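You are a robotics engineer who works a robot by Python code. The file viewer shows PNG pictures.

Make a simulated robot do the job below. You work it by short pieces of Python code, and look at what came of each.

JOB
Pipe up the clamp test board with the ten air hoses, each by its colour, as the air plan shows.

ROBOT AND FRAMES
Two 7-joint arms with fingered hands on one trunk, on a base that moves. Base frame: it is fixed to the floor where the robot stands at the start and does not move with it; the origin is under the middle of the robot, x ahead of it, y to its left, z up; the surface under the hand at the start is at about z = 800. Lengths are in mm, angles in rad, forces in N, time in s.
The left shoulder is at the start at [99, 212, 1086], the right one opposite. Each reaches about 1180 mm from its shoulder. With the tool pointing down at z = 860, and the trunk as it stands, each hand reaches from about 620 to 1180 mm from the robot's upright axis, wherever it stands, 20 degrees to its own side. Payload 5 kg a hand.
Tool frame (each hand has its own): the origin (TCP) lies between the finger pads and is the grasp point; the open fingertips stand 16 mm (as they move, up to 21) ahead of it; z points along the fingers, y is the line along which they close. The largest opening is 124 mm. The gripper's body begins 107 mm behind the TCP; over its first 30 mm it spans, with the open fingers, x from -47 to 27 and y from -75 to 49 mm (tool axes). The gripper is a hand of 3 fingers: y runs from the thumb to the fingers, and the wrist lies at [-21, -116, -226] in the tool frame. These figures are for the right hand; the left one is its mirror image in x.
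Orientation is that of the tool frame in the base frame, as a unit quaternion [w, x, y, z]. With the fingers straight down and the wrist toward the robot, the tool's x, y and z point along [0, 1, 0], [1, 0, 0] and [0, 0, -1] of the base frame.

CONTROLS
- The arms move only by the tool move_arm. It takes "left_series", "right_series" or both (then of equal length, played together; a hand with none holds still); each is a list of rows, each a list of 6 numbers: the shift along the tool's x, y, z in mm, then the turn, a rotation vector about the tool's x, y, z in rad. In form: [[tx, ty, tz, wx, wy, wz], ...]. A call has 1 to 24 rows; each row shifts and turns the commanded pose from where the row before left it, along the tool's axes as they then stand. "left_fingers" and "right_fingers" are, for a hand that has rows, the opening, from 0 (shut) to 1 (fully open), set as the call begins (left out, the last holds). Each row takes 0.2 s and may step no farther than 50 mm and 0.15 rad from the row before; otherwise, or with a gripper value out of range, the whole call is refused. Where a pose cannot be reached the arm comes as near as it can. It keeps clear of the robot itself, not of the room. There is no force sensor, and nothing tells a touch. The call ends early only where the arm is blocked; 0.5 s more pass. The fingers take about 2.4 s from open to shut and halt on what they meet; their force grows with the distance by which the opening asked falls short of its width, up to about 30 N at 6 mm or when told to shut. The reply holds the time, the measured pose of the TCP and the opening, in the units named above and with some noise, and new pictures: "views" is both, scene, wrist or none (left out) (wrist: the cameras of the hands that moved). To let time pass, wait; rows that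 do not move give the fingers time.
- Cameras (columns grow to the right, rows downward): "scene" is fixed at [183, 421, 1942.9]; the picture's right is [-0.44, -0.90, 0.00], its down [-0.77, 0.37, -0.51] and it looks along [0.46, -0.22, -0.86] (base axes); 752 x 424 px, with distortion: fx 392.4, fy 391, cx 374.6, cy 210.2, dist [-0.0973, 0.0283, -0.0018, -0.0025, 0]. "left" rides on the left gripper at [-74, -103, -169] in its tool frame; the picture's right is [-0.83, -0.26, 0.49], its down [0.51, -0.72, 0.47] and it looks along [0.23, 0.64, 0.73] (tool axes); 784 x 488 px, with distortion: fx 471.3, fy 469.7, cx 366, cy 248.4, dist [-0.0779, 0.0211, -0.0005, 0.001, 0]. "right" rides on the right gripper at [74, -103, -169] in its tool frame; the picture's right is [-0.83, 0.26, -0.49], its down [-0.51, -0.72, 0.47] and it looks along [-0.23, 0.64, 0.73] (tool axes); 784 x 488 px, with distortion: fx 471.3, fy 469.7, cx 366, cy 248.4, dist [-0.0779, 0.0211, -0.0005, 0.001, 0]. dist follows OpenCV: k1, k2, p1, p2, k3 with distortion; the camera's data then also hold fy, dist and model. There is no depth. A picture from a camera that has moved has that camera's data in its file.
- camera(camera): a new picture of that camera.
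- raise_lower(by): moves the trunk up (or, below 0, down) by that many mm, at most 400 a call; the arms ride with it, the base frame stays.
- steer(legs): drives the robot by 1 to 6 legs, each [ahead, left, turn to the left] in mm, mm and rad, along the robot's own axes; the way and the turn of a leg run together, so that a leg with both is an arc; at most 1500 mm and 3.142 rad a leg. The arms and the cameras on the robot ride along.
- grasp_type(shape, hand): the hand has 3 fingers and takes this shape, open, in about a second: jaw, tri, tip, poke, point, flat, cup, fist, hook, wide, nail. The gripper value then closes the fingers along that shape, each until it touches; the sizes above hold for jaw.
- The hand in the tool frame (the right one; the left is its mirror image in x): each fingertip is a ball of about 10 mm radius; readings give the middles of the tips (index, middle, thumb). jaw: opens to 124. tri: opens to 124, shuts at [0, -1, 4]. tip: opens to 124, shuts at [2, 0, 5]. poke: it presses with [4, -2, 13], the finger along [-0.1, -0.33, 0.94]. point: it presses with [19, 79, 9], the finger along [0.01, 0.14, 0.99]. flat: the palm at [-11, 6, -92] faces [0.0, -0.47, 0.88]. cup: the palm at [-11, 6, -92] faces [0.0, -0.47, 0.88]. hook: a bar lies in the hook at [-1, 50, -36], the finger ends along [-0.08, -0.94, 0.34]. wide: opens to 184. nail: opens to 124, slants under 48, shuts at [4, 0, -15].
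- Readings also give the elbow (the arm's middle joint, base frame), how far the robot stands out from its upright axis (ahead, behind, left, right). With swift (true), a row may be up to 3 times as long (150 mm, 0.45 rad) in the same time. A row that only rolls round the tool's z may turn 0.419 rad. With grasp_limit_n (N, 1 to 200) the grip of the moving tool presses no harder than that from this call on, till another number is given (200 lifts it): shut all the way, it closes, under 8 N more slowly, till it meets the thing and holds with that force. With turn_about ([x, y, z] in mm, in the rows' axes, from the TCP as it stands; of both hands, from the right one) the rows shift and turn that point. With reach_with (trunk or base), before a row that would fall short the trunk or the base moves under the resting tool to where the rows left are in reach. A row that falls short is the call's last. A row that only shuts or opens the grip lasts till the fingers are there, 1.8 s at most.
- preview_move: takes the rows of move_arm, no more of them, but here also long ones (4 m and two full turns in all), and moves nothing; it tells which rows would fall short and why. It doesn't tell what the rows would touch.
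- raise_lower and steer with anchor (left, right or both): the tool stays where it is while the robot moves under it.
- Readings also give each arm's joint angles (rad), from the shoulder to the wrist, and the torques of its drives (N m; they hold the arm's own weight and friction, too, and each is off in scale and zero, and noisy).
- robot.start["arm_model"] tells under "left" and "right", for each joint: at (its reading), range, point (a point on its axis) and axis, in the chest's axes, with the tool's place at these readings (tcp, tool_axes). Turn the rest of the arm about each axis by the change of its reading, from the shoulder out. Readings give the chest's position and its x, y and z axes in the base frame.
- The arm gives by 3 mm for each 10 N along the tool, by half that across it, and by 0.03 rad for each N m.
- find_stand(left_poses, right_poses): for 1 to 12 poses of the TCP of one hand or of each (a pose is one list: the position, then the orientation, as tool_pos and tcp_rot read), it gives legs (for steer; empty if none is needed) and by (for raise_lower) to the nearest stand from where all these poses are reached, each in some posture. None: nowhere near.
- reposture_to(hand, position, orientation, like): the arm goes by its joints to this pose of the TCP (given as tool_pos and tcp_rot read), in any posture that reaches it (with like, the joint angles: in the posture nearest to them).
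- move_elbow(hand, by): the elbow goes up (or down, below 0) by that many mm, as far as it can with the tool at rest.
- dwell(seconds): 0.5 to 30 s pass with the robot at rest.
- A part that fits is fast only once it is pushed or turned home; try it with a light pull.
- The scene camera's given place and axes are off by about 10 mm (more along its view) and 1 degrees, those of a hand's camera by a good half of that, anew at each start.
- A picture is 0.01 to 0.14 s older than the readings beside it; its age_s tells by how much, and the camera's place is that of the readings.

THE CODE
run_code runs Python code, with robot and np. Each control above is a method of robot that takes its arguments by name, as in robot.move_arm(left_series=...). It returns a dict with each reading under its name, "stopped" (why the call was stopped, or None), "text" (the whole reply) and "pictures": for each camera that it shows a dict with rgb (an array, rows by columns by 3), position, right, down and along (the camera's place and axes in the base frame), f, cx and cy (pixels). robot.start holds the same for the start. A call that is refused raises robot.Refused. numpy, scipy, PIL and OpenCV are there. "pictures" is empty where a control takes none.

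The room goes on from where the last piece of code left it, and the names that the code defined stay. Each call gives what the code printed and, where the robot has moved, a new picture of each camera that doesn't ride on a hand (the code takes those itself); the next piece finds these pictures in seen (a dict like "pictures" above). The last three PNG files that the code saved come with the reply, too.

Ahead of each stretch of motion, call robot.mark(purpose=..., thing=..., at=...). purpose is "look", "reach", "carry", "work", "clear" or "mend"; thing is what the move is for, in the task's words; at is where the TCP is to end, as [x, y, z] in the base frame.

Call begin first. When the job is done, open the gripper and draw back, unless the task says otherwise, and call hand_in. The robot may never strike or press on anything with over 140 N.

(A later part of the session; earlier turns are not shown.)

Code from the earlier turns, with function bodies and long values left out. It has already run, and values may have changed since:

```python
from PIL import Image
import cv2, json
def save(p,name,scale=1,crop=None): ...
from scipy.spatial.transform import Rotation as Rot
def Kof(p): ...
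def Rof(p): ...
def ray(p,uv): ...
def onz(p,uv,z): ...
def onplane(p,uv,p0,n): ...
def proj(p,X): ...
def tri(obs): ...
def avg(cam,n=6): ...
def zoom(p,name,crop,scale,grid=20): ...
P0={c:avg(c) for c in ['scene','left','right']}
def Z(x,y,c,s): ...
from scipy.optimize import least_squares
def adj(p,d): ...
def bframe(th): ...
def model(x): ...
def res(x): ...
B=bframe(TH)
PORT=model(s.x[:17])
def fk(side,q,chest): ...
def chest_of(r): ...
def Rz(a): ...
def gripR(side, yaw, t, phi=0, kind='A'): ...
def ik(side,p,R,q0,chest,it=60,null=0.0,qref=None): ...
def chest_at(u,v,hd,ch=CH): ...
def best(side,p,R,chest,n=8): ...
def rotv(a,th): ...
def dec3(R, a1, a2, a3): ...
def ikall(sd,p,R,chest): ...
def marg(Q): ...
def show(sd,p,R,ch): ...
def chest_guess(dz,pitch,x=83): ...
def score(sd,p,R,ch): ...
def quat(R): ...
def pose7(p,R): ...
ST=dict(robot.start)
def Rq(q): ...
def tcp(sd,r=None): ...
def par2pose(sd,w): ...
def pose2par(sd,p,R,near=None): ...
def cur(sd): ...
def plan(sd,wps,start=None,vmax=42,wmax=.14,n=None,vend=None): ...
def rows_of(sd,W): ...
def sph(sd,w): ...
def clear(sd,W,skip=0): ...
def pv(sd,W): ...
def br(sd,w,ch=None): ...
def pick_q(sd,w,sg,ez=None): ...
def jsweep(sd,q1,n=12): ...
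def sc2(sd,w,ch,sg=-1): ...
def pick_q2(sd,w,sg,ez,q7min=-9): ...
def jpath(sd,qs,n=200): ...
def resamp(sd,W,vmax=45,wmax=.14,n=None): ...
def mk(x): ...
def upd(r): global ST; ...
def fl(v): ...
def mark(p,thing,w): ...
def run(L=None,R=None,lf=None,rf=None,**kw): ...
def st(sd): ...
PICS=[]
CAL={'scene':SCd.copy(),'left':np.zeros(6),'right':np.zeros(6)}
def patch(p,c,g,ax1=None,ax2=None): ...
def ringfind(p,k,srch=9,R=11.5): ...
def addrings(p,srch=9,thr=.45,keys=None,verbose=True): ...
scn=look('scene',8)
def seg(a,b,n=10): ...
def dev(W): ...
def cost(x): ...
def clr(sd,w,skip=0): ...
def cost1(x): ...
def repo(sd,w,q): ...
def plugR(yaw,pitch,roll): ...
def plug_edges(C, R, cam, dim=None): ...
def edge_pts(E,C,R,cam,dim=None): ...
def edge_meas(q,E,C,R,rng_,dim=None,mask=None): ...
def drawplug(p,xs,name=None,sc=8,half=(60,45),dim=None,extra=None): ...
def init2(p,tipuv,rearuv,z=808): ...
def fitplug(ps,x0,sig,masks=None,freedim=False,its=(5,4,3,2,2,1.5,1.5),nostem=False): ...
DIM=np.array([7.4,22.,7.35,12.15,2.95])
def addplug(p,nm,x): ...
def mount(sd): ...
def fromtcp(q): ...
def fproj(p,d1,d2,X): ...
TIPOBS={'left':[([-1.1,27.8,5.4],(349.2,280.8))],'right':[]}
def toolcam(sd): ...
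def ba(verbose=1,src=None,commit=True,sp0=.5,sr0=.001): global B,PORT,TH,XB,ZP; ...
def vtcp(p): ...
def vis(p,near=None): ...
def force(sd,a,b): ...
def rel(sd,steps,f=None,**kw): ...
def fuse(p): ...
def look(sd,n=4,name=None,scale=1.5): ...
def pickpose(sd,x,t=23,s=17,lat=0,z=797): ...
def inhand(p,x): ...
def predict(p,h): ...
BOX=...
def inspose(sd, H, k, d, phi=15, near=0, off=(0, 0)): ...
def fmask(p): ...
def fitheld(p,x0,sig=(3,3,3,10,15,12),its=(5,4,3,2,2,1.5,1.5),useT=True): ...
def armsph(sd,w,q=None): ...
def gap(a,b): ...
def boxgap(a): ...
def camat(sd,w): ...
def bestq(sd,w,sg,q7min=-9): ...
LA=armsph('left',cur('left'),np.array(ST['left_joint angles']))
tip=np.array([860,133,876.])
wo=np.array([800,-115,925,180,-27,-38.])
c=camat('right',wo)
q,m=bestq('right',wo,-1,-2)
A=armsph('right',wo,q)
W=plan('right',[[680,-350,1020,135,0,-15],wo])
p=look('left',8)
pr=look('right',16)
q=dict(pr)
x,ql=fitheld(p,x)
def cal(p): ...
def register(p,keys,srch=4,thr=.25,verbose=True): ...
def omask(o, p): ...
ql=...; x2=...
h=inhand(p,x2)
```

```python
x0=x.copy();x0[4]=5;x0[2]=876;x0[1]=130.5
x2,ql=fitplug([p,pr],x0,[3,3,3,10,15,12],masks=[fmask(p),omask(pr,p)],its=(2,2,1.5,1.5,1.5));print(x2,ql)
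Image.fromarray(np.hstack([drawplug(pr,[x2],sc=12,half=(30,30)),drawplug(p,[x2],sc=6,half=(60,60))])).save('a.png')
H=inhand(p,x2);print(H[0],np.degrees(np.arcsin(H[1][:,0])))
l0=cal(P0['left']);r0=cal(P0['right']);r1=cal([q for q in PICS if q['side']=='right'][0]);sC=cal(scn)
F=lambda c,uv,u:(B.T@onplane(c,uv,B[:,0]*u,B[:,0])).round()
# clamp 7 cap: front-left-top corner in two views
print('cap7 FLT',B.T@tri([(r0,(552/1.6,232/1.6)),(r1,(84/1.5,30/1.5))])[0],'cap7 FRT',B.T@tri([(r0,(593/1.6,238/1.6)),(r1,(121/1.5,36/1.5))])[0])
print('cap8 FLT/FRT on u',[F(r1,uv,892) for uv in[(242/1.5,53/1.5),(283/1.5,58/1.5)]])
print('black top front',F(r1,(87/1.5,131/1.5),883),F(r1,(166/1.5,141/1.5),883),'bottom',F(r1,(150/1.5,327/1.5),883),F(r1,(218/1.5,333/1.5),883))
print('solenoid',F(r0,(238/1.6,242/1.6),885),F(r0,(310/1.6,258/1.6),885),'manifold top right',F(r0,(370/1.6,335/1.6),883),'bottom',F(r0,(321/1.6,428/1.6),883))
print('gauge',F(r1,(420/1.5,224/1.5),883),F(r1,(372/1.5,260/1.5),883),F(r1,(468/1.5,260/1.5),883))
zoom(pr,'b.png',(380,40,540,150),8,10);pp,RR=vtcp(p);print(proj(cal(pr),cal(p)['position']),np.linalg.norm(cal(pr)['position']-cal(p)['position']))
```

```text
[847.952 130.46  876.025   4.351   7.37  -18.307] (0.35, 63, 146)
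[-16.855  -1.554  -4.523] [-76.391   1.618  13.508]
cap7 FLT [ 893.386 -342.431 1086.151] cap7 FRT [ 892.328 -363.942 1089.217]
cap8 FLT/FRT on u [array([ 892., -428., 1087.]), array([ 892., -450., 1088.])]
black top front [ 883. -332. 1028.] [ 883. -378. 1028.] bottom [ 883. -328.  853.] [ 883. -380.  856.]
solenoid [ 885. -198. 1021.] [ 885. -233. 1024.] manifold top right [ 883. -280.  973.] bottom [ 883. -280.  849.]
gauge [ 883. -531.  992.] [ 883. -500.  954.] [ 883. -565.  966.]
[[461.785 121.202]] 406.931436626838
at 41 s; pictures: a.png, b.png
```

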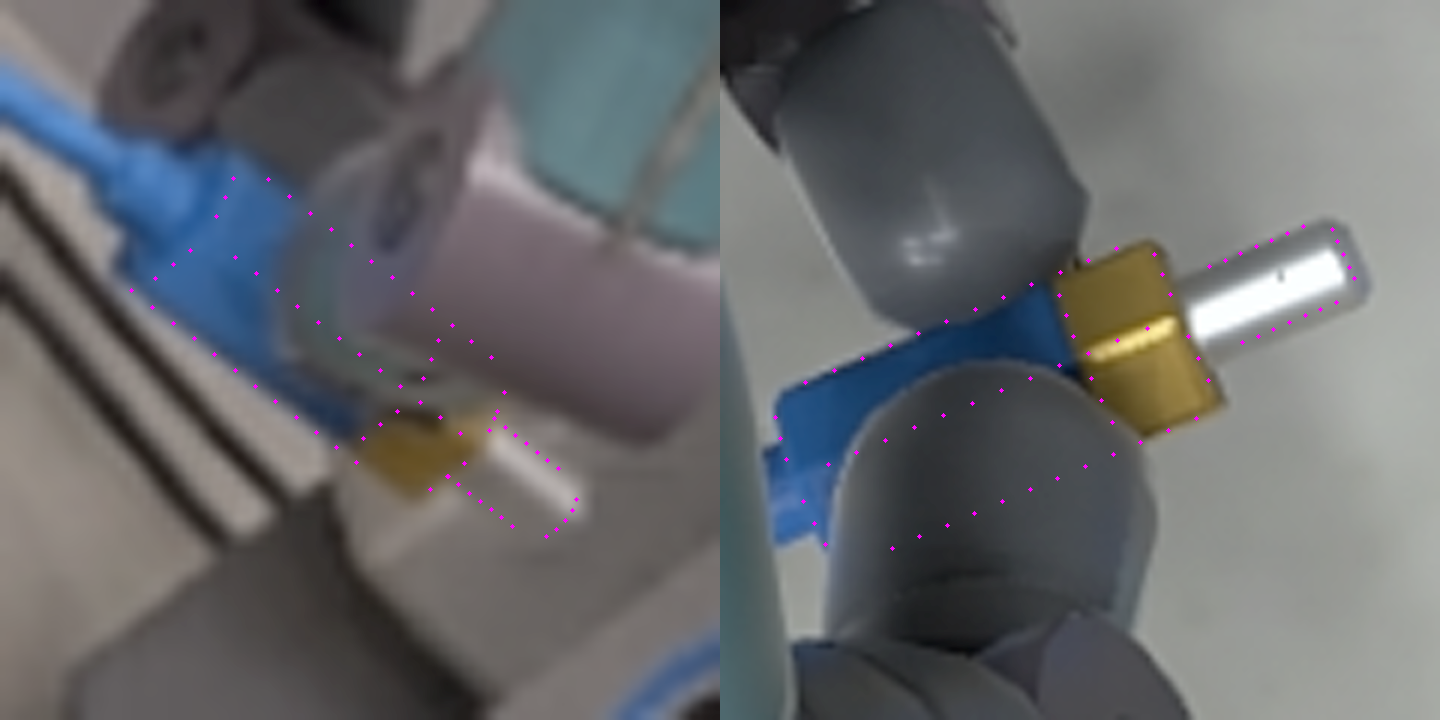

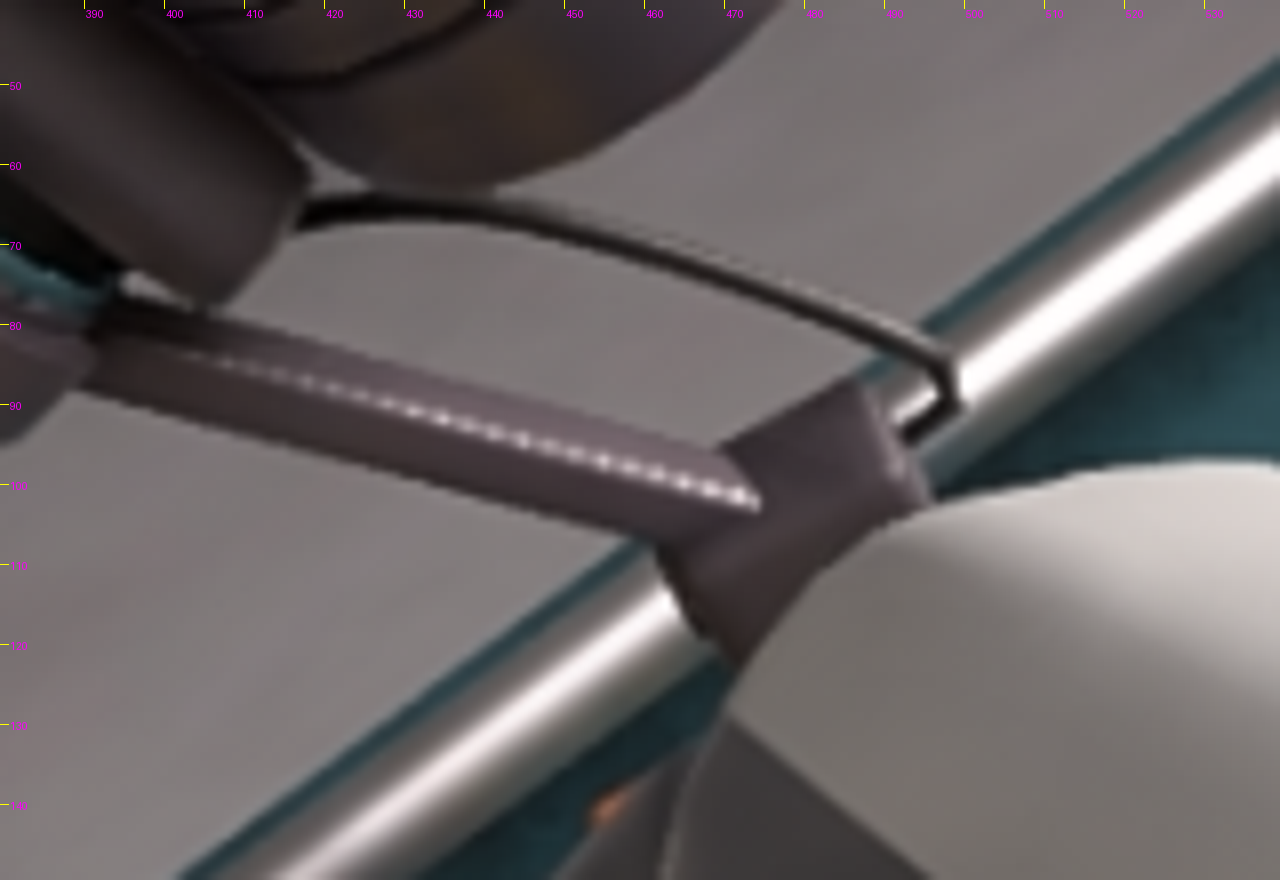

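```python
HS=np.array([[5,14,-15,10],[3,-17,-16,11],[5,36,-24,11],[3,-45,-29,13],[5,55,-50,13],[-16,35,-35,13],[10,45,-75,18],[-16,45,-75,18],[3,-55,-55,17],[4,-50,-85,26],[-8,0,-115,38],[-10,-50,-150,42],[-21,-116,-226,62],[78,-114,-181,19],[45,-104,-178,8]],float)
def mkbox():
    global BOX
    Pb={k:B.T@v for k,v in PORT.items()};u=Pb['C1'][0]
    BOX=[([470,-2200,0],[1165,480,800]),([u+50,-590,0],[u+72,275,1335]),([u,Pb['TEST'][1]-24,849],[u+50,Pb['IN'][1]+24,974]),([u+1,Pb['C4'][1]-19,974],[u+50,Pb['C1'][1]+19,1024]),([u,Pb['AIR'][1]-25,849],[u+50,Pb['AIR'][1]+25,905]),([u+14,Pb['AIR'][1]-12,900],[u+38,Pb['AIR'][1]+12,1340]),([u-2,Pb['GAUGE'][1]-34,849],[u+50,Pb['GAUGE'][1]+34,994]),([1165,-2200,0],[1400,900,2000])]
    for i in '5678':
        v=Pb['C'+i][1];BOX+=[([u,v-26,852],[u+50,v+26,1028]),([u+14,v-9,1028],[u+36,v+9,1075]),([u+10,v-12,1075],[u+40,v+12,1089])]
mkbox()
def inspose(sd,H,k,d,phi=15,near=0,off=(0,0),tmin=0):
    # tool pose with the stem's tip on the port's axis, d mm short of the face; the hand is tilted at least tmin
    a=H[1][:,0];t=np.degrees(np.arcsin(a[2]));R0=gripR(sd,0,t,phi);U=B[:,0];v=R0@a;c=np.cross(v,U)
    R=Rot.from_rotvec(c/(np.linalg.norm(c)+1e-12)*np.arcsin(np.linalg.norm(c))).as_matrix()@R0
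    if t<tmin: R=gripR(sd,0,tmin,phi)@R0.T@R
    return pose2par(sd,PORT[k]+B@np.r_[0,off]-U*d-R@(H[0]+a*DIM[3]),R,near)
for tm in (13.5,17,20):
    print(tm,[(ph,clear('left',[inspose('left',H,'C5',-13,ph,tmin=tm)],2)[::4],round(float(clr('left',inspose('left',H,'C5',-13,ph,tmin=tm),13)),1)) for ph in(10,15,20,25)])
```

```text
13.5 [(10, (np.float64(-19.0), 13), -19.0), (15, (np.float64(-6.9), 13), -6.9), (20, (np.float64(5.8), 9), 11.5), (25, (np.float64(-7.1), 13), -7.1)]
17 [(10, (np.float64(-13.6), 13), -13.6), (15, (np.float64(-5.8), 13), -5.8), (20, (np.float64(9.1), 4), 12.0), (25, (np.float64(-5.9), 13), -5.9)]
20 [(10, (np.float64(-3.9), 13), -3.9), (15, (np.float64(0.2), 13), 0.2), (20, (np.float64(10.2), 2), 14.8), (25, (np.float64(0.4), 13), 0.4)]
at 41 s; pictures: none, as the robot has not moved
```

```python
def vtcp(p):
    # tool pose consistent with the (registered) picture
    q=cal(p);t=adj(toolcam(p['side']),CAL[p['side']]);RR=Rof(q).T@Rof(t);U,_,Vt=np.linalg.svd(RR);RR=U@Vt;return q['position']-RR@t['position'],RR
H=inhand(p,x2);S1=dict(ST)
wi=inspose('left',H,'C5',3,20,tmin=15.5);print(vis(p,0),wi)
W=plan('left',[wi-[8,0,0,0,0,0],wi],start=vis(p,0),vend=4);print(len(W))
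mark('work','blue hose plug into clamp 5 CLOSE',wi+[15,0,0,0,0,0])
r=run(L=W);st('left');print(force('left',S1,ST))
def two(keysL,keysR,sig=(2,2,2,4,4,8)):
    global p,pr,x2
    p=look('left',6);pr=look('right',8);register(pr,keysR);register(p,keysL)
    x0=predict(p,H);x2,ql=fitplug([p,pr],x0,sig,masks=[fmask(p),omask(pr,p)],its=(2.5,2,1.5,1.5,1.5));print('pred',x0.round(1),'fit',x2.round(1),ql,'tip',(x2[:3]+B.T@plugR(*x2[3:6])[:,0]*DIM[3]).round(1))
    a=drawplug(pr,[x2],sc=9,half=(40,40));b=drawplug(p,[x2],sc=6,half=(70,60));Image.fromarray(np.hstack([a,b])).save('a.png')
two(['C5','O5'],['C5','O5','C6','O6'])
```

```text
[833.849 128.947 865.467   0.675  21.596  14.992] [852.873 127.771 865.284  -1.72   16.093  19.936]
3
["left joints allow a turn about the tool's z of: [2.269, -6.283]"]
left [852.1 126.3 864.7  -1.9  16.1  20. ] open 4.5 tips [[-5.6, 10.9, -14.4], [12.6, -3.4, -71.9], [-3.2, -16.9, -15.9]] 
  q [2.234, 1.037, -2.082, 1.766, -1.908, 1.374, -0.288] elbow [ 543.  440. 1263.] tq [41.9, -3.01, 14.38, -1.44, -1.33, 0.06, 0.23] t 41.6
(array([-0.3,  0.7, -0.8]), array([ 0.1, -0.3,  0.1, -0.5,  0.1,  0. , -0.1]))
reg right ['O5', 'C6', 'O6'] [ 0.  -1.  -0.2] [-1.5 -0.3 -0.3] 1.7
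no rings
pred [867.6 128.5 873.3   0.5   1.9 -23.1] fit [867.9 128.2 874.3   0.8   2.5 -20.3] (0.42, 61, 146) tip [880.  128.4 874.9]
at 42 s; pictures: scene, a.png
```

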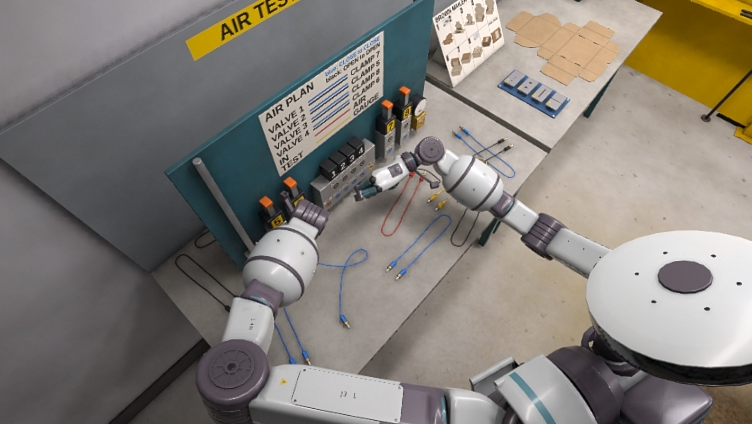

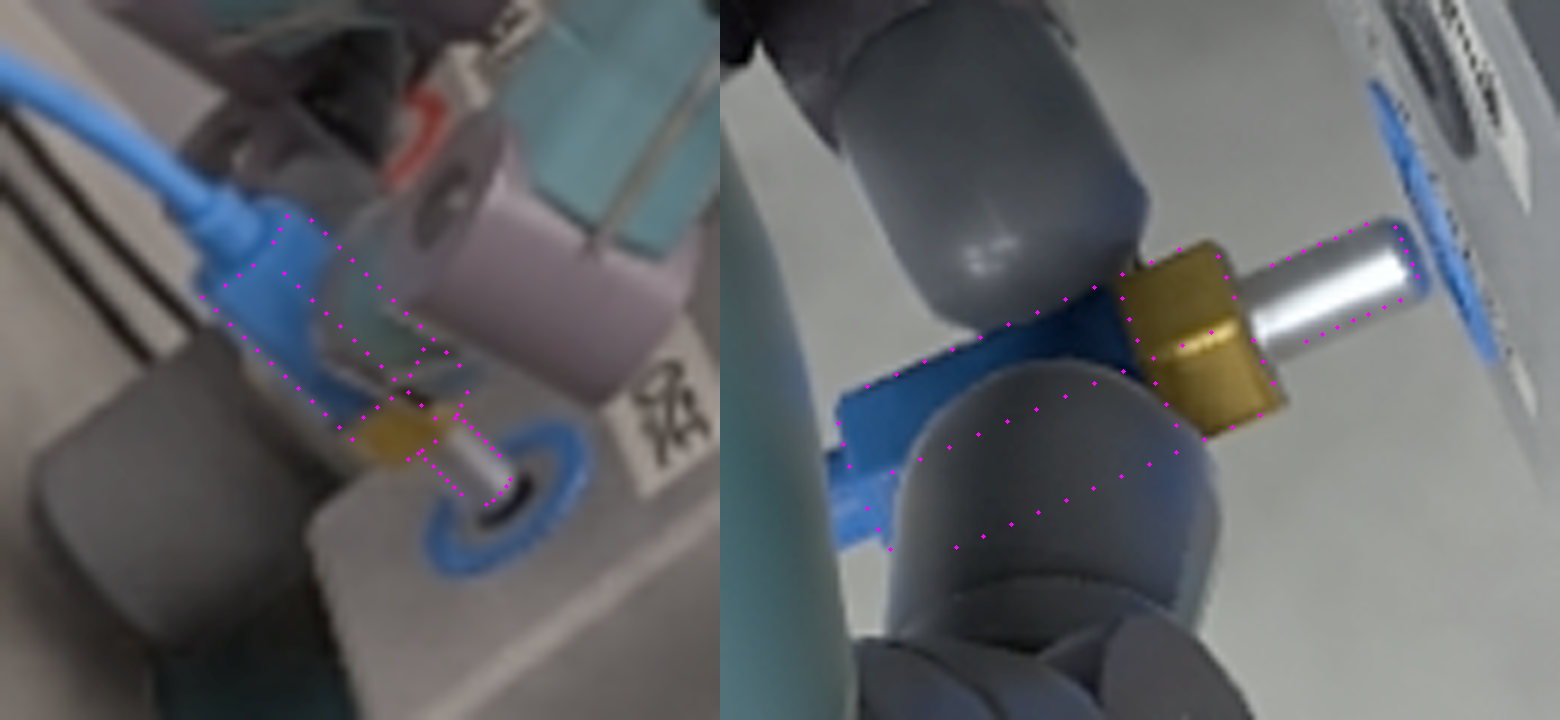

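```python
H=inhand(p,x2);S1=dict(ST)
r=rel('left',[[.5,1.5,0],[3,0,0],[3,0,0],[2.5,0,0]]);st('left');print(force('left',S1,ST))
two([],['O5','C6','O6'])
```

```text
["left joints allow a turn about the tool's z of: [2.793, -6.283]"]
left [862.4 127.7 863.4  -1.8  16.4  20.3] open 4.2 tips [[-5.6, 10.9, -14.4], [12.6, -3.4, -71.9], [-1.9, -15.7, -16.0]] 
  q [2.229, 1.028, -2.077, 1.74, -1.904, 1.367, -0.304] elbow [ 543.  436. 1261.] tq [44.54, -2.57, 14.84, -2.52, -2.25, -0.26, 0.47] t 42.9
(array([-3.6, -0.3, -0.9]), array([ 0.9,  0.2, -0.6,  0.6, -0.1, -0.1,  0.1]))
reg right ['O5', 'C6', 'O6'] [ 0.5 -0.9 -0.1] [-1.4 -0.9 -0.2] 1.7
no rings
pred [877.5 129.1 874.9   1.    2.7 -20.5] fit [876.  129.5 873.9   1.6   2.1 -22.1] (0.52, 52, 146) tip [888.1 129.9 874.3]
at 43 s; pictures: scene, a.png
```

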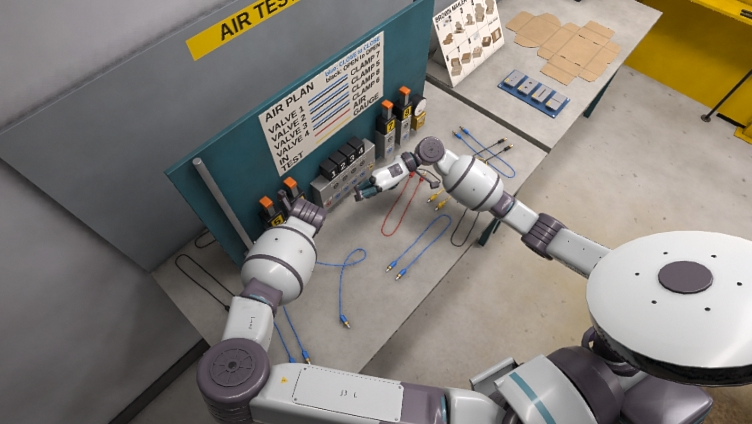

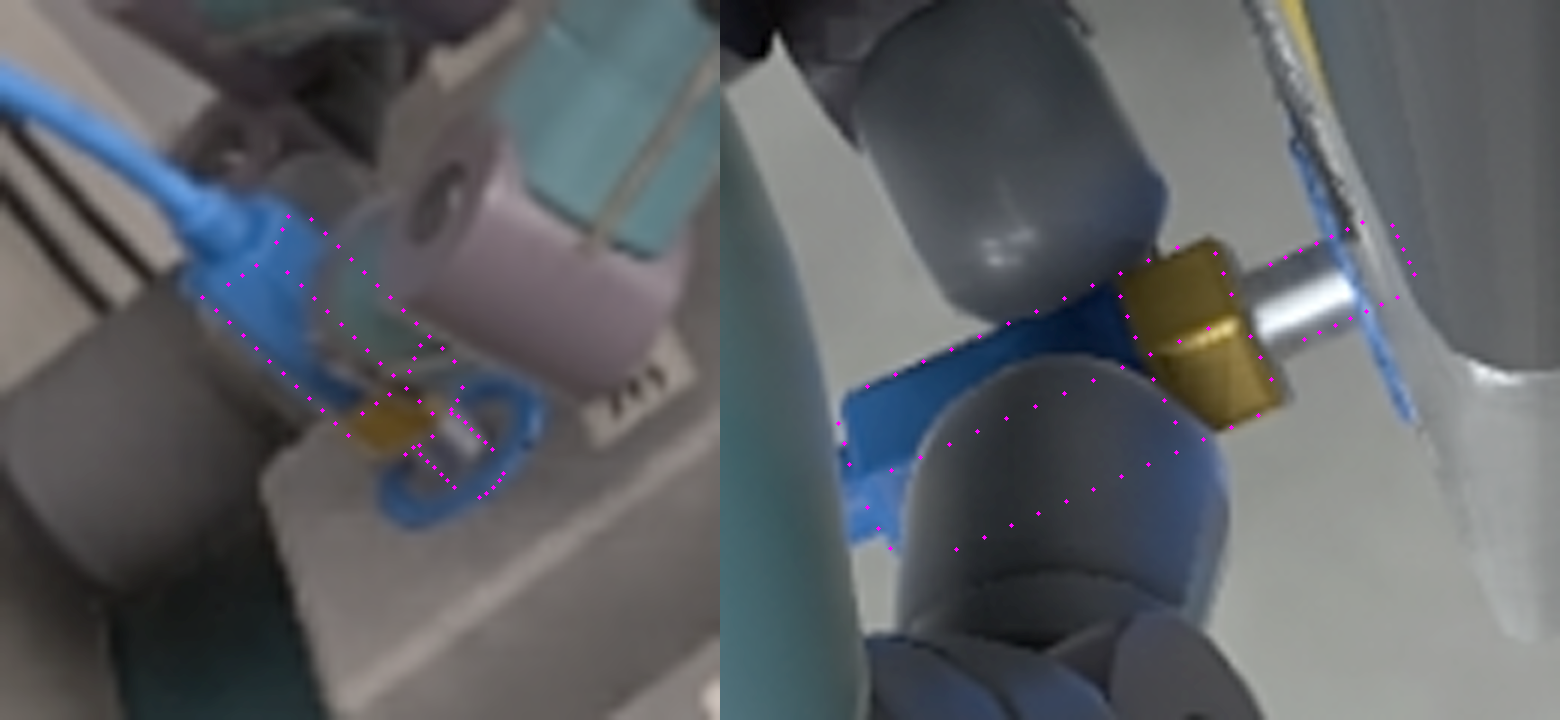

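```python
H=inhand(p,x2)
r=rel('left',[[3,0,0],[3,0,0],[2,0,0],[1.5,0,0]]);st('left');print(force('left',S1,ST))
two([],['O5','C6','O6'])
```

```text
["left joints allow a turn about the tool's z of: [2.793, -6.283]"]
left [866.9 129.2 864.8  -1.9  16.3  20.2] open 4.9 tips [[-5.6, 10.9, -14.4], [12.6, -3.4, -71.9], [-1.2, -16.1, -16.7]] 
  q [2.224, 1.021, -2.073, 1.721, -1.899, 1.363, -0.318] elbow [ 544.  432. 1257.] tq [46.7, -3.07, 16.35, -6.0, -4.52, -0.89, 0.81] t 43.9
(array([-12.9,  -0.9,  -0.3]), array([ 0.3, -0.9, -0.7,  1.1, -0.5,  0.1,  0.1]))
reg right ['O5', 'C6', 'O6'] [ 0.4  0.3 -0.1] [ 0.3 -0.8 -0.2] 0.6
no rings
pred [880.7 130.5 873.9   1.5   2.  -22. ] fit [881.3 130.1 874.8  -0.4   2.7 -21.1] (0.46, 43, 146) tip [893.5 130.  875.4]
at 44 s; pictures: scene, a.png
```

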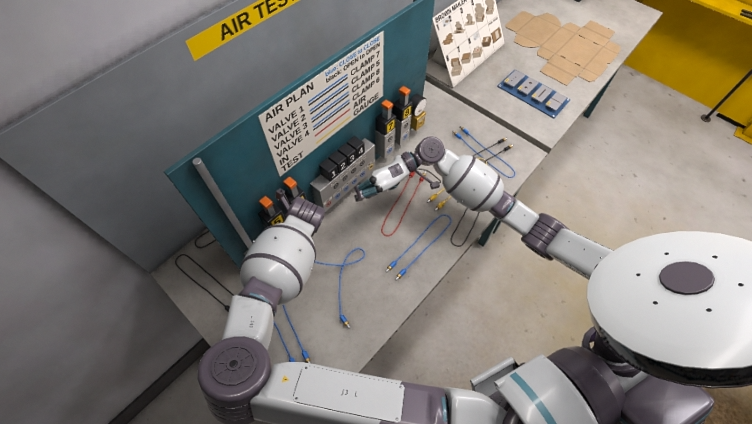

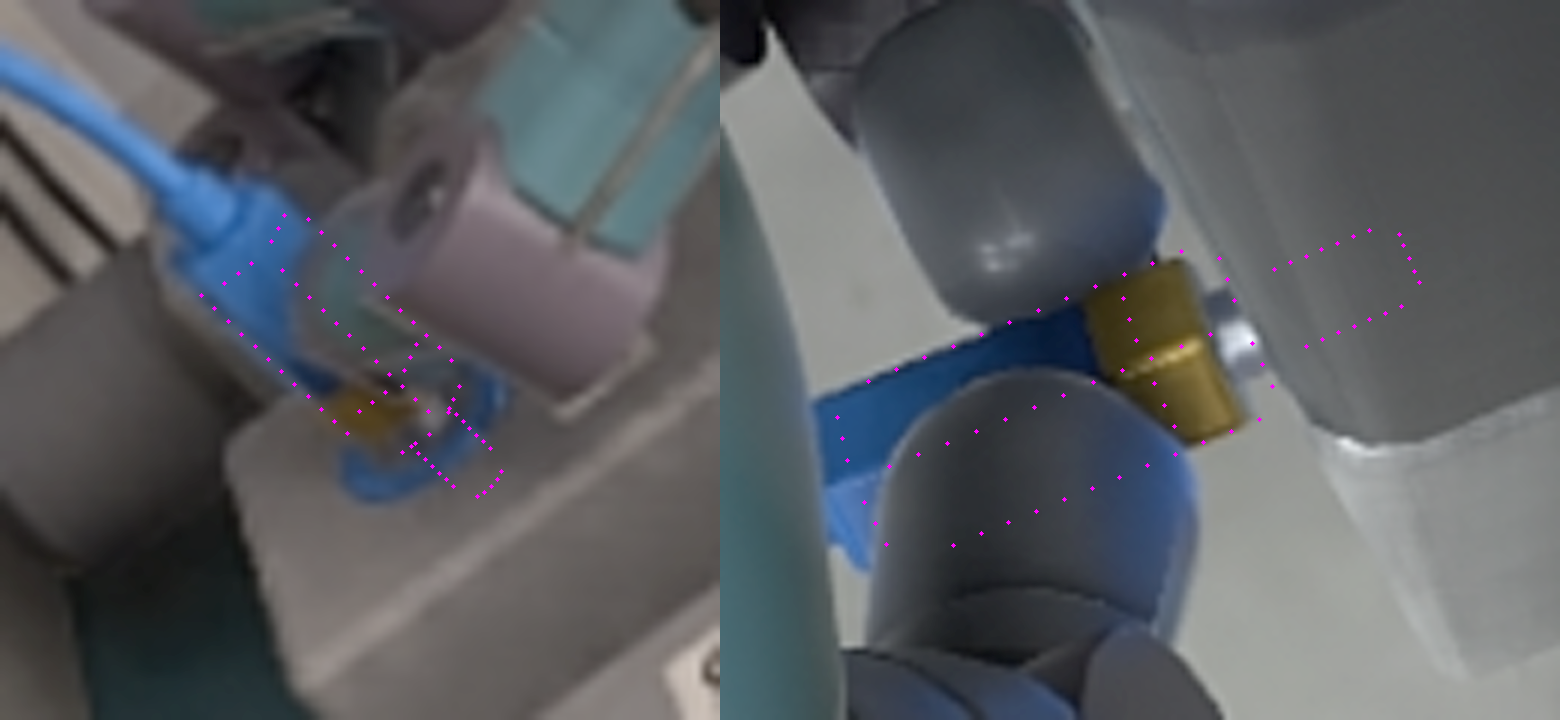

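```python
r=rel('left',[[0,0,0],[1.5,0,0],[1.5,0,0],[1.5,0,0]],0,grasp_limit_n=28);st('left');print(force('left',S1,ST))
def two0(c=(250,275),cl=(360,305)):
    global p,pr
    p=look('left',6);pr=look('right',8);ims=[]
    for q,cc,hh,s_ in [(pr,c,(40,40),9),(p,cl,(70,60),6)]:
        im=cv2.resize(np.ascontiguousarray(q['rgb'][cc[1]-hh[1]:cc[1]+hh[1],cc[0]-hh[0]:cc[0]+hh[0]]),None,fx=s_,fy=s_,interpolation=cv2.INTER_CUBIC);ims.append((255*(im/255.)**.7).astype(np.uint8))
    Image.fromarray(np.hstack(ims)).save('a.png')
two0((285,255))
```

```text
["left joints allow a turn about the tool's z of: [2.967, -6.283]"]
left [870.3 128.4 865.   -1.9  16.3  20.2] open 2.6 tips [[-5.8, 11.0, -13.2], [12.6, -3.4, -71.9], [1.0, -14.8, -17.4]] 
  q [2.222, 1.018, -2.072, 1.709, -1.895, 1.361, -0.323] elbow [ 546.  432. 1258.] tq [46.85, -2.7, 16.25, -6.83, -5.05, -1.09, 0.84] t 44.9
(array([-15.3,  -1.2,   0.6]), array([ 0.4, -0.8, -0.7,  1.3, -0.6,  0.1,  0. ]))
at 45 s; pictures: scene, a.png
```

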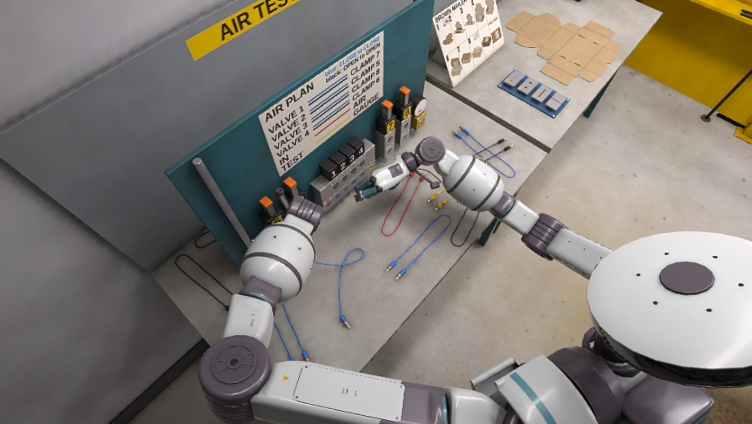

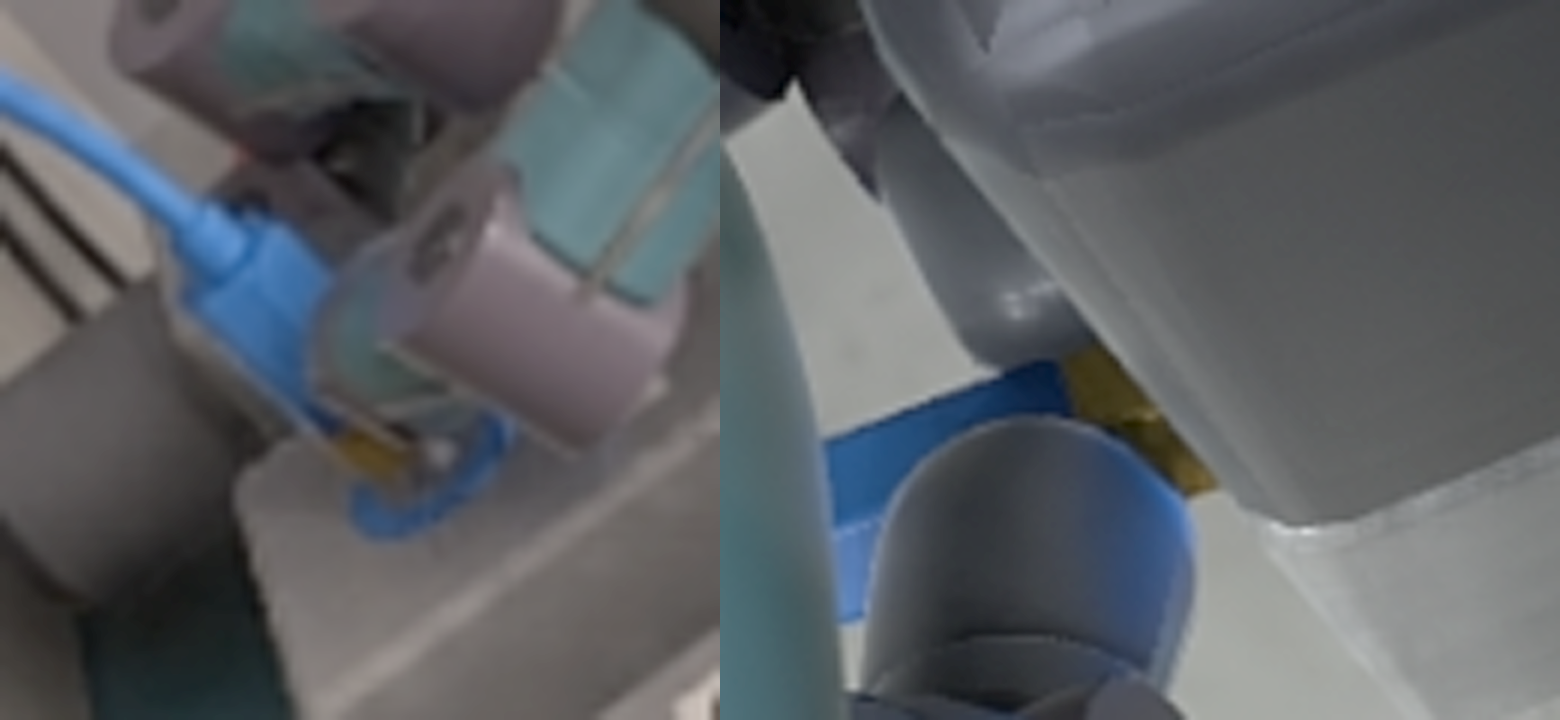

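```python
RP=[q for q in PICS if q['side']=='right'][-3:];ims=[]
for q in RP:
    register(q,['O5','C6','O6']);P5=B.T@PORT['C5'];c=cal(q);u0=proj(c,PORT['C5'])[0];x0,y0=int(u0[0])-34,int(u0[1])-34;s_=10
    im=cv2.resize(np.ascontiguousarray(q['rgb'][y0:y0+50,x0:x0+50]),None,fx=s_,fy=s_,interpolation=cv2.INTER_CUBIC);im=(255*(im/255.)**.7).astype(np.uint8)
    for d in range(0,40,2):
        for dz in (0,-7):
            u=proj(c,B@(P5+[-d,-2.5*(dz<0),dz]))[0];cv2.circle(im,tuple(((u-[x0,y0]+.5)*s_).round().astype(int).tolist()),2,(255,0,0) if d%10==0 else (0,255,0),-1)
    ims.append(im)
Image.fromarray(np.hstack(ims)).save('a.png')
```

```text
reg right ['O5', 'C6', 'O6'] [ 0.5 -0.9 -0.1] [-1.4 -0.9 -0.2] 1.7
reg right ['O5', 'C6', 'O6'] [ 0.4  0.3 -0.1] [ 0.3 -0.8 -0.2] 0.6
reg right ['O5', 'C6', 'O6'] [ 0.4  0.2 -0.1] [ 0.3 -0.7 -0.1] 0.4
at 45 s; pictures: a.png
```

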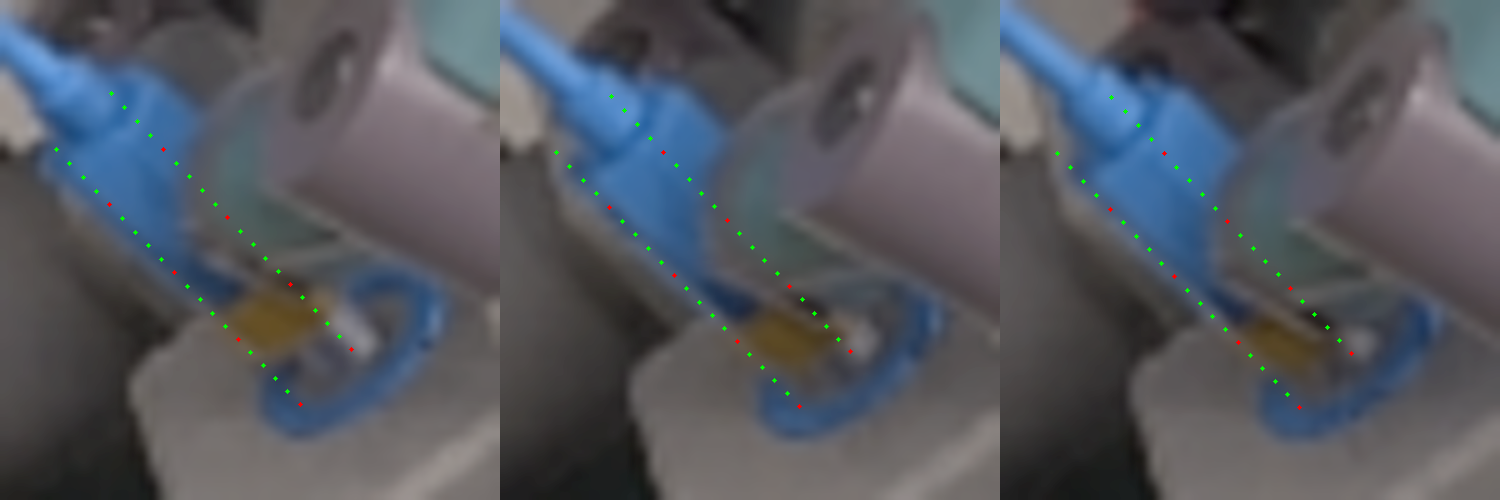

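```python
def depthview(qs,k,keys,name='a.png'):
    ims=[]
    for q in qs:
        register(q,keys,verbose=False);P5=B.T@PORT[k];c=cal(q);u0=proj(c,PORT[k]-B[:,0]*12)[0];x0,y0=int(u0[0])-25,int(u0[1])-25;s_=10
        im=cv2.resize(np.ascontiguousarray(q['rgb'][y0:y0+50,x0:x0+50]),None,fx=s_,fy=s_,interpolation=cv2.INTER_CUBIC);im=(255*(im/255.)**.7).astype(np.uint8)
        for d in range(0,40,2):
            for dz in (0,-7):
                u=proj(c,B@(P5+[-d,-2.5*(dz<0),dz]))[0];cv2.circle(im,tuple(((u-[x0,y0]+.5)*s_).round().astype(int).tolist()),2,(255,0,0) if d%10==0 else (0,255,0),-1)
        ims.append(im)
    Image.fromarray(np.hstack(ims)).save(name)
r=rel('left',[[-4,0,0],[-3,0,0],[-3,0,0]]);st('left');print(force('left',S1,ST))
two0((285,255));depthview([RP[-1],pr],'C5',['O5','C6','O6'],'b.png')
```

```text
["left joints allow a turn about the tool's z of: [2.793, -6.283]"]
left [868.2 127.4 865.6  -1.7  16.4  20.2] open 3.0 tips [[-6.6, 10.9, -14.1], [12.6, -3.4, -71.9], [0.6, -15.3, -17.0]] 
  q [2.222, 1.023, -2.068, 1.723, -1.901, 1.367, -0.312] elbow [ 547.  436. 1261.] tq [37.79, -2.84, 12.72, 1.47, 0.8, 0.06, -0.29] t 45.9
(array([6.6, 2.2, 3.1]), array([-0. ,  1.6,  0.5, -0.8,  0.3, -0.1, -0.2]))
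at 46 s; pictures: scene, a.png, b.png
```

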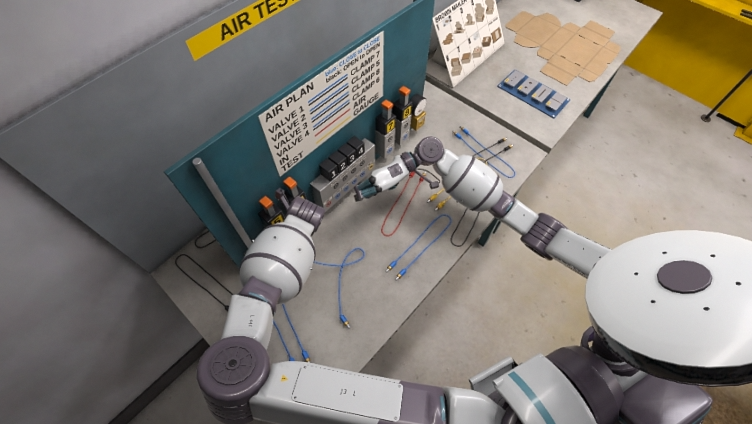

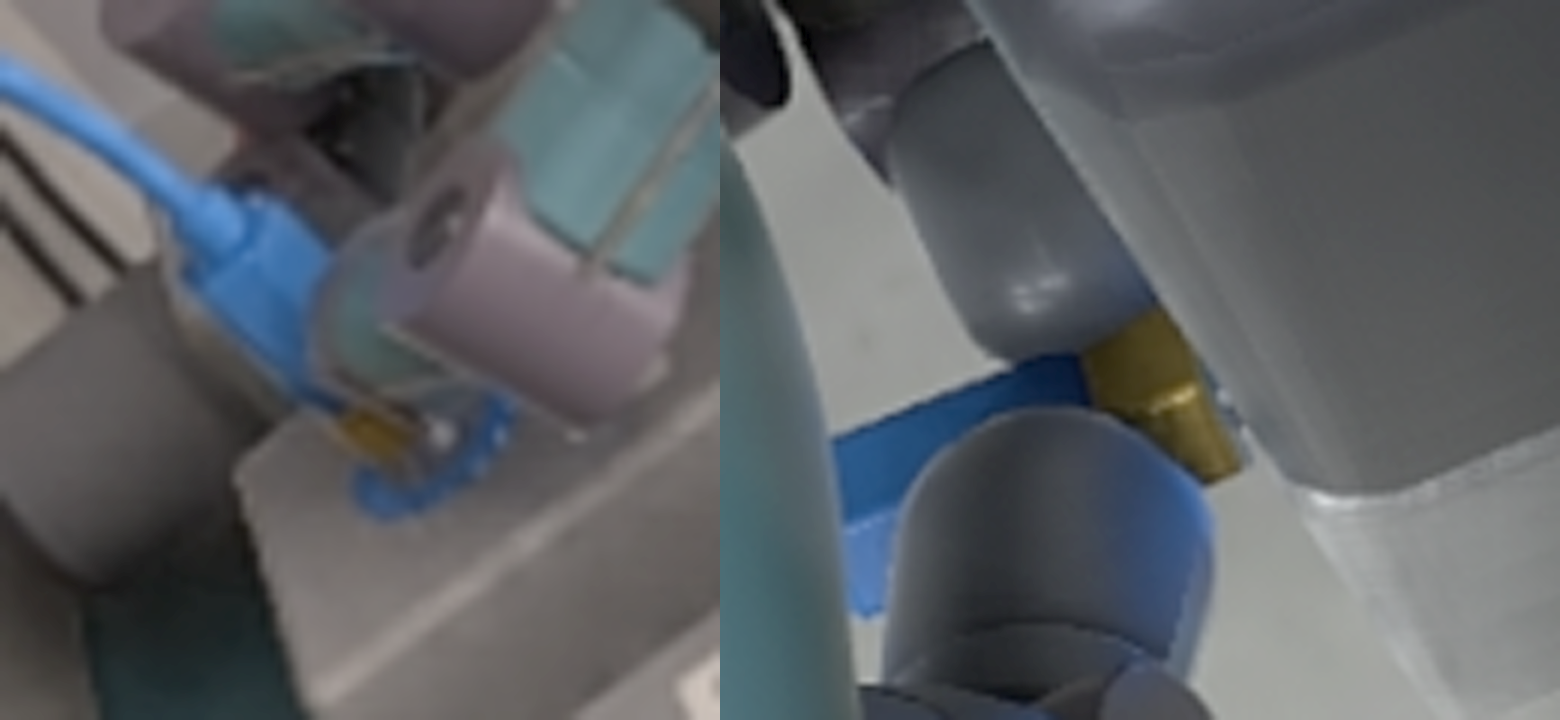

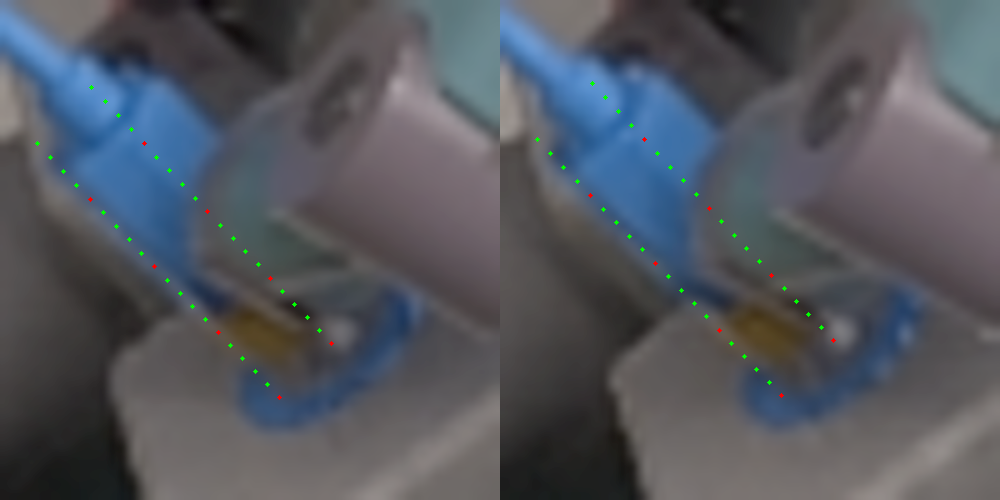

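```python
R_=B.T@tcp('left')[1];dn=R_[:,2]-np.array([R_[0,2],0,0]);dn/=np.linalg.norm(dn);ux=np.array([1.,0,0])
r=rel('left',[2*ux,0*ux,-10*ux,-12*ux+3*dn,-8*ux+4*dn],.16);st('left');S2=dict(ST);two0((285,255));depthview([pr],'C5',['O5','C6','O6'],'b.png');pF=pr
r=rel('left',[0*ux,0*ux,3*ux,3*ux,3*ux,3*ux,3*ux],.045,grasp_limit_n=200);st('left');print(force('left',S2,ST))
two0((275,245),(380,305));depthview([pF,pr],'C5',['O5','C6','O6'],'b.png')
```

```text
["left joints allow a turn about the tool's z of: [1.396, -6.283]"]
left [837.5 125.4 856.3  -1.8  16.2  20. ] open 22.0 tips [[-4.7, 19.9, -13.4], [13.4, -4.5, -57.8], [-2.1, -21.8, -17.3]] 
  q [2.213, 1.042, -2.084, 1.799, -1.929, 1.375, -0.253] elbow [ 543.  442. 1262.] tq [42.52, -2.02, 14.55, -0.81, -1.2, 0.16, 0.24] t 47.4
["left joints allow a turn about the tool's z of: [1.396, -6.283]"]
left [848.4 126.5 858.2  -2.   16.4  19.9] open 6.9 tips [[-5.9, 14.5, -14.5], [13.1, -3.9, -56.9], [0.3, -15.2, -16.0]] 
  q [2.206, 1.031, -2.077, 1.766, -1.923, 1.368, -0.274] elbow [ 542.  439. 1258.] tq [46.22, -0.53, 15.27, -6.04, -4.6, -0.37, 1.06] t 49.9
(array([-13.9,  -2.7,   1.6]), array([ 0.3, -0.6, -0.8,  1.5, -0.5,  0. ,  0.2]))
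at 50 s; pictures: scene, a.png, b.png
```

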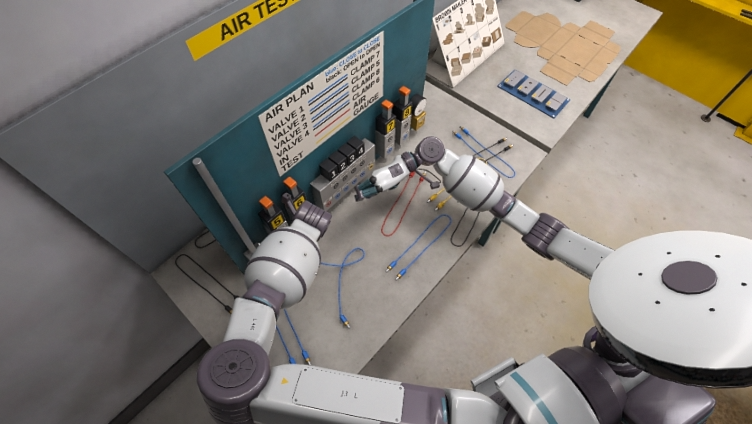

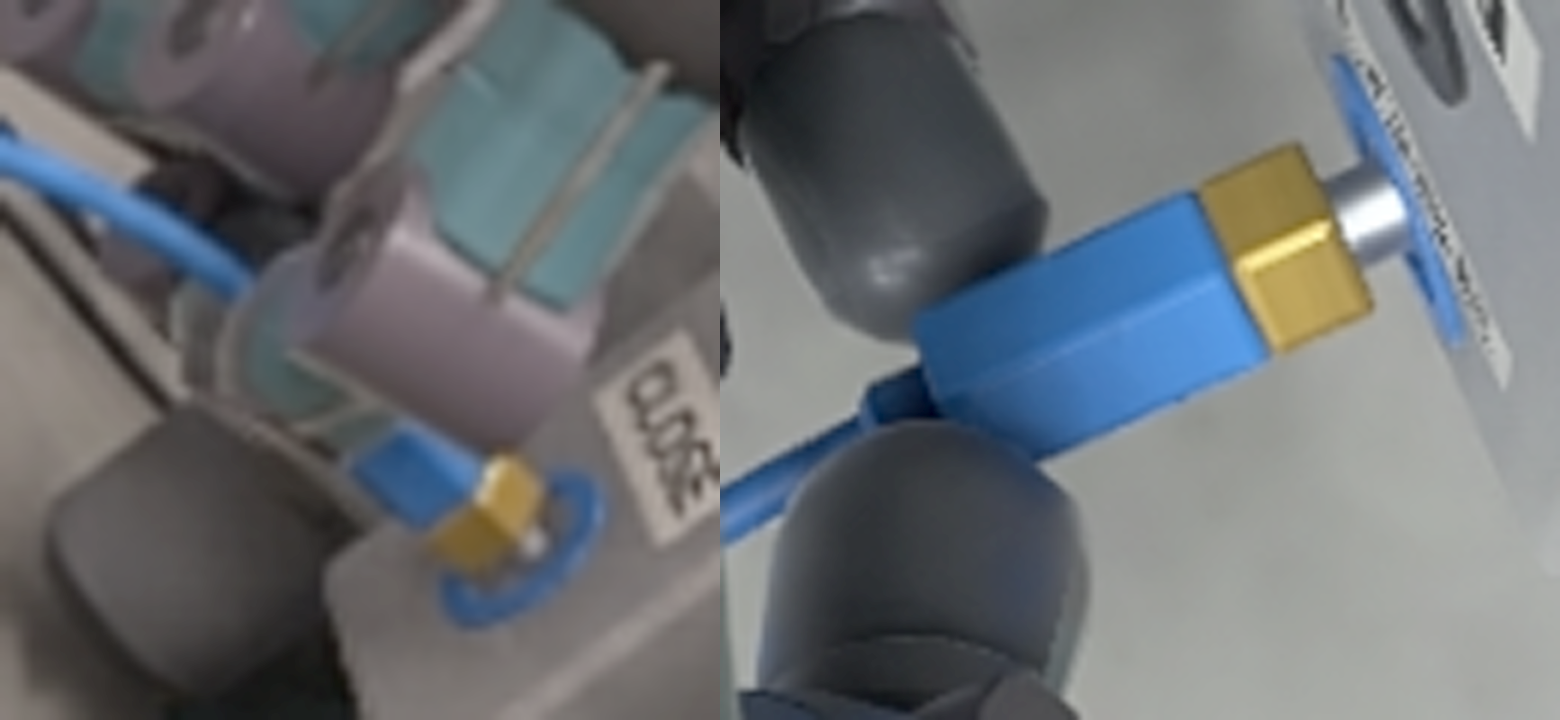

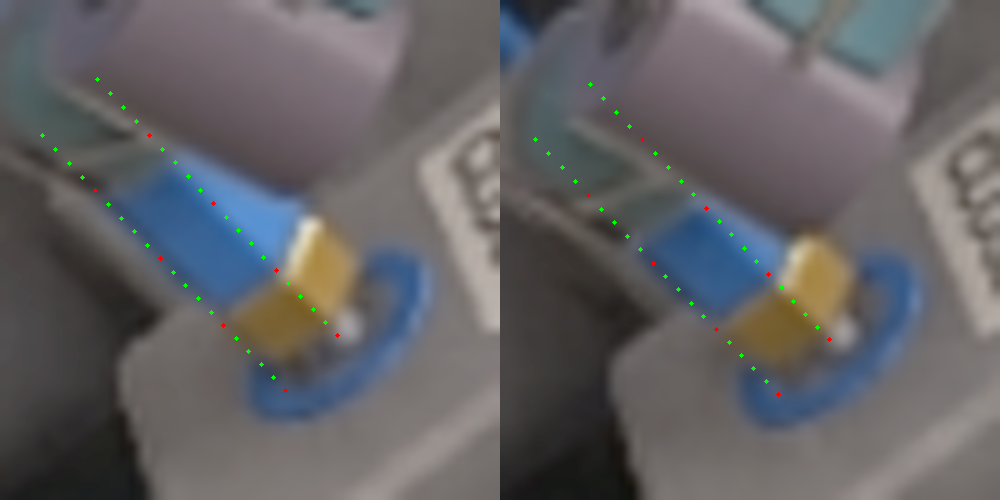

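```python
pL14=p;r=rel('left',[0*ux,2*ux,2*ux,2*ux,1*ux],0);st('left');print(force('left',S2,ST))
two0((275,245),(380,305));depthview([pF,pr],'C5',['O5','C6','O6'],'b.png')
```

```text
["left joints allow a turn about the tool's z of: [1.396, -6.283]"]
left [854.6 126.5 856.3  -1.8  16.2  19.9] open 5.9 tips [[-6.1, 10.9, -16.3], [12.9, -4.2, -70.0], [1.5, -13.3, -17.7]] 
  q [2.203, 1.026, -2.073, 1.749, -1.918, 1.365, -0.284] elbow [ 543.  434. 1260.] tq [48.91, -2.55, 17.52, -6.84, -5.43, -0.97, 0.92] t 51.3
(array([-16.6,  -1. ,  -0.7]), array([ 0.2, -1.5, -0.8,  1.3, -0.7,  0.1,  0. ]))
at 51 s; pictures: scene, a.png, b.png
```

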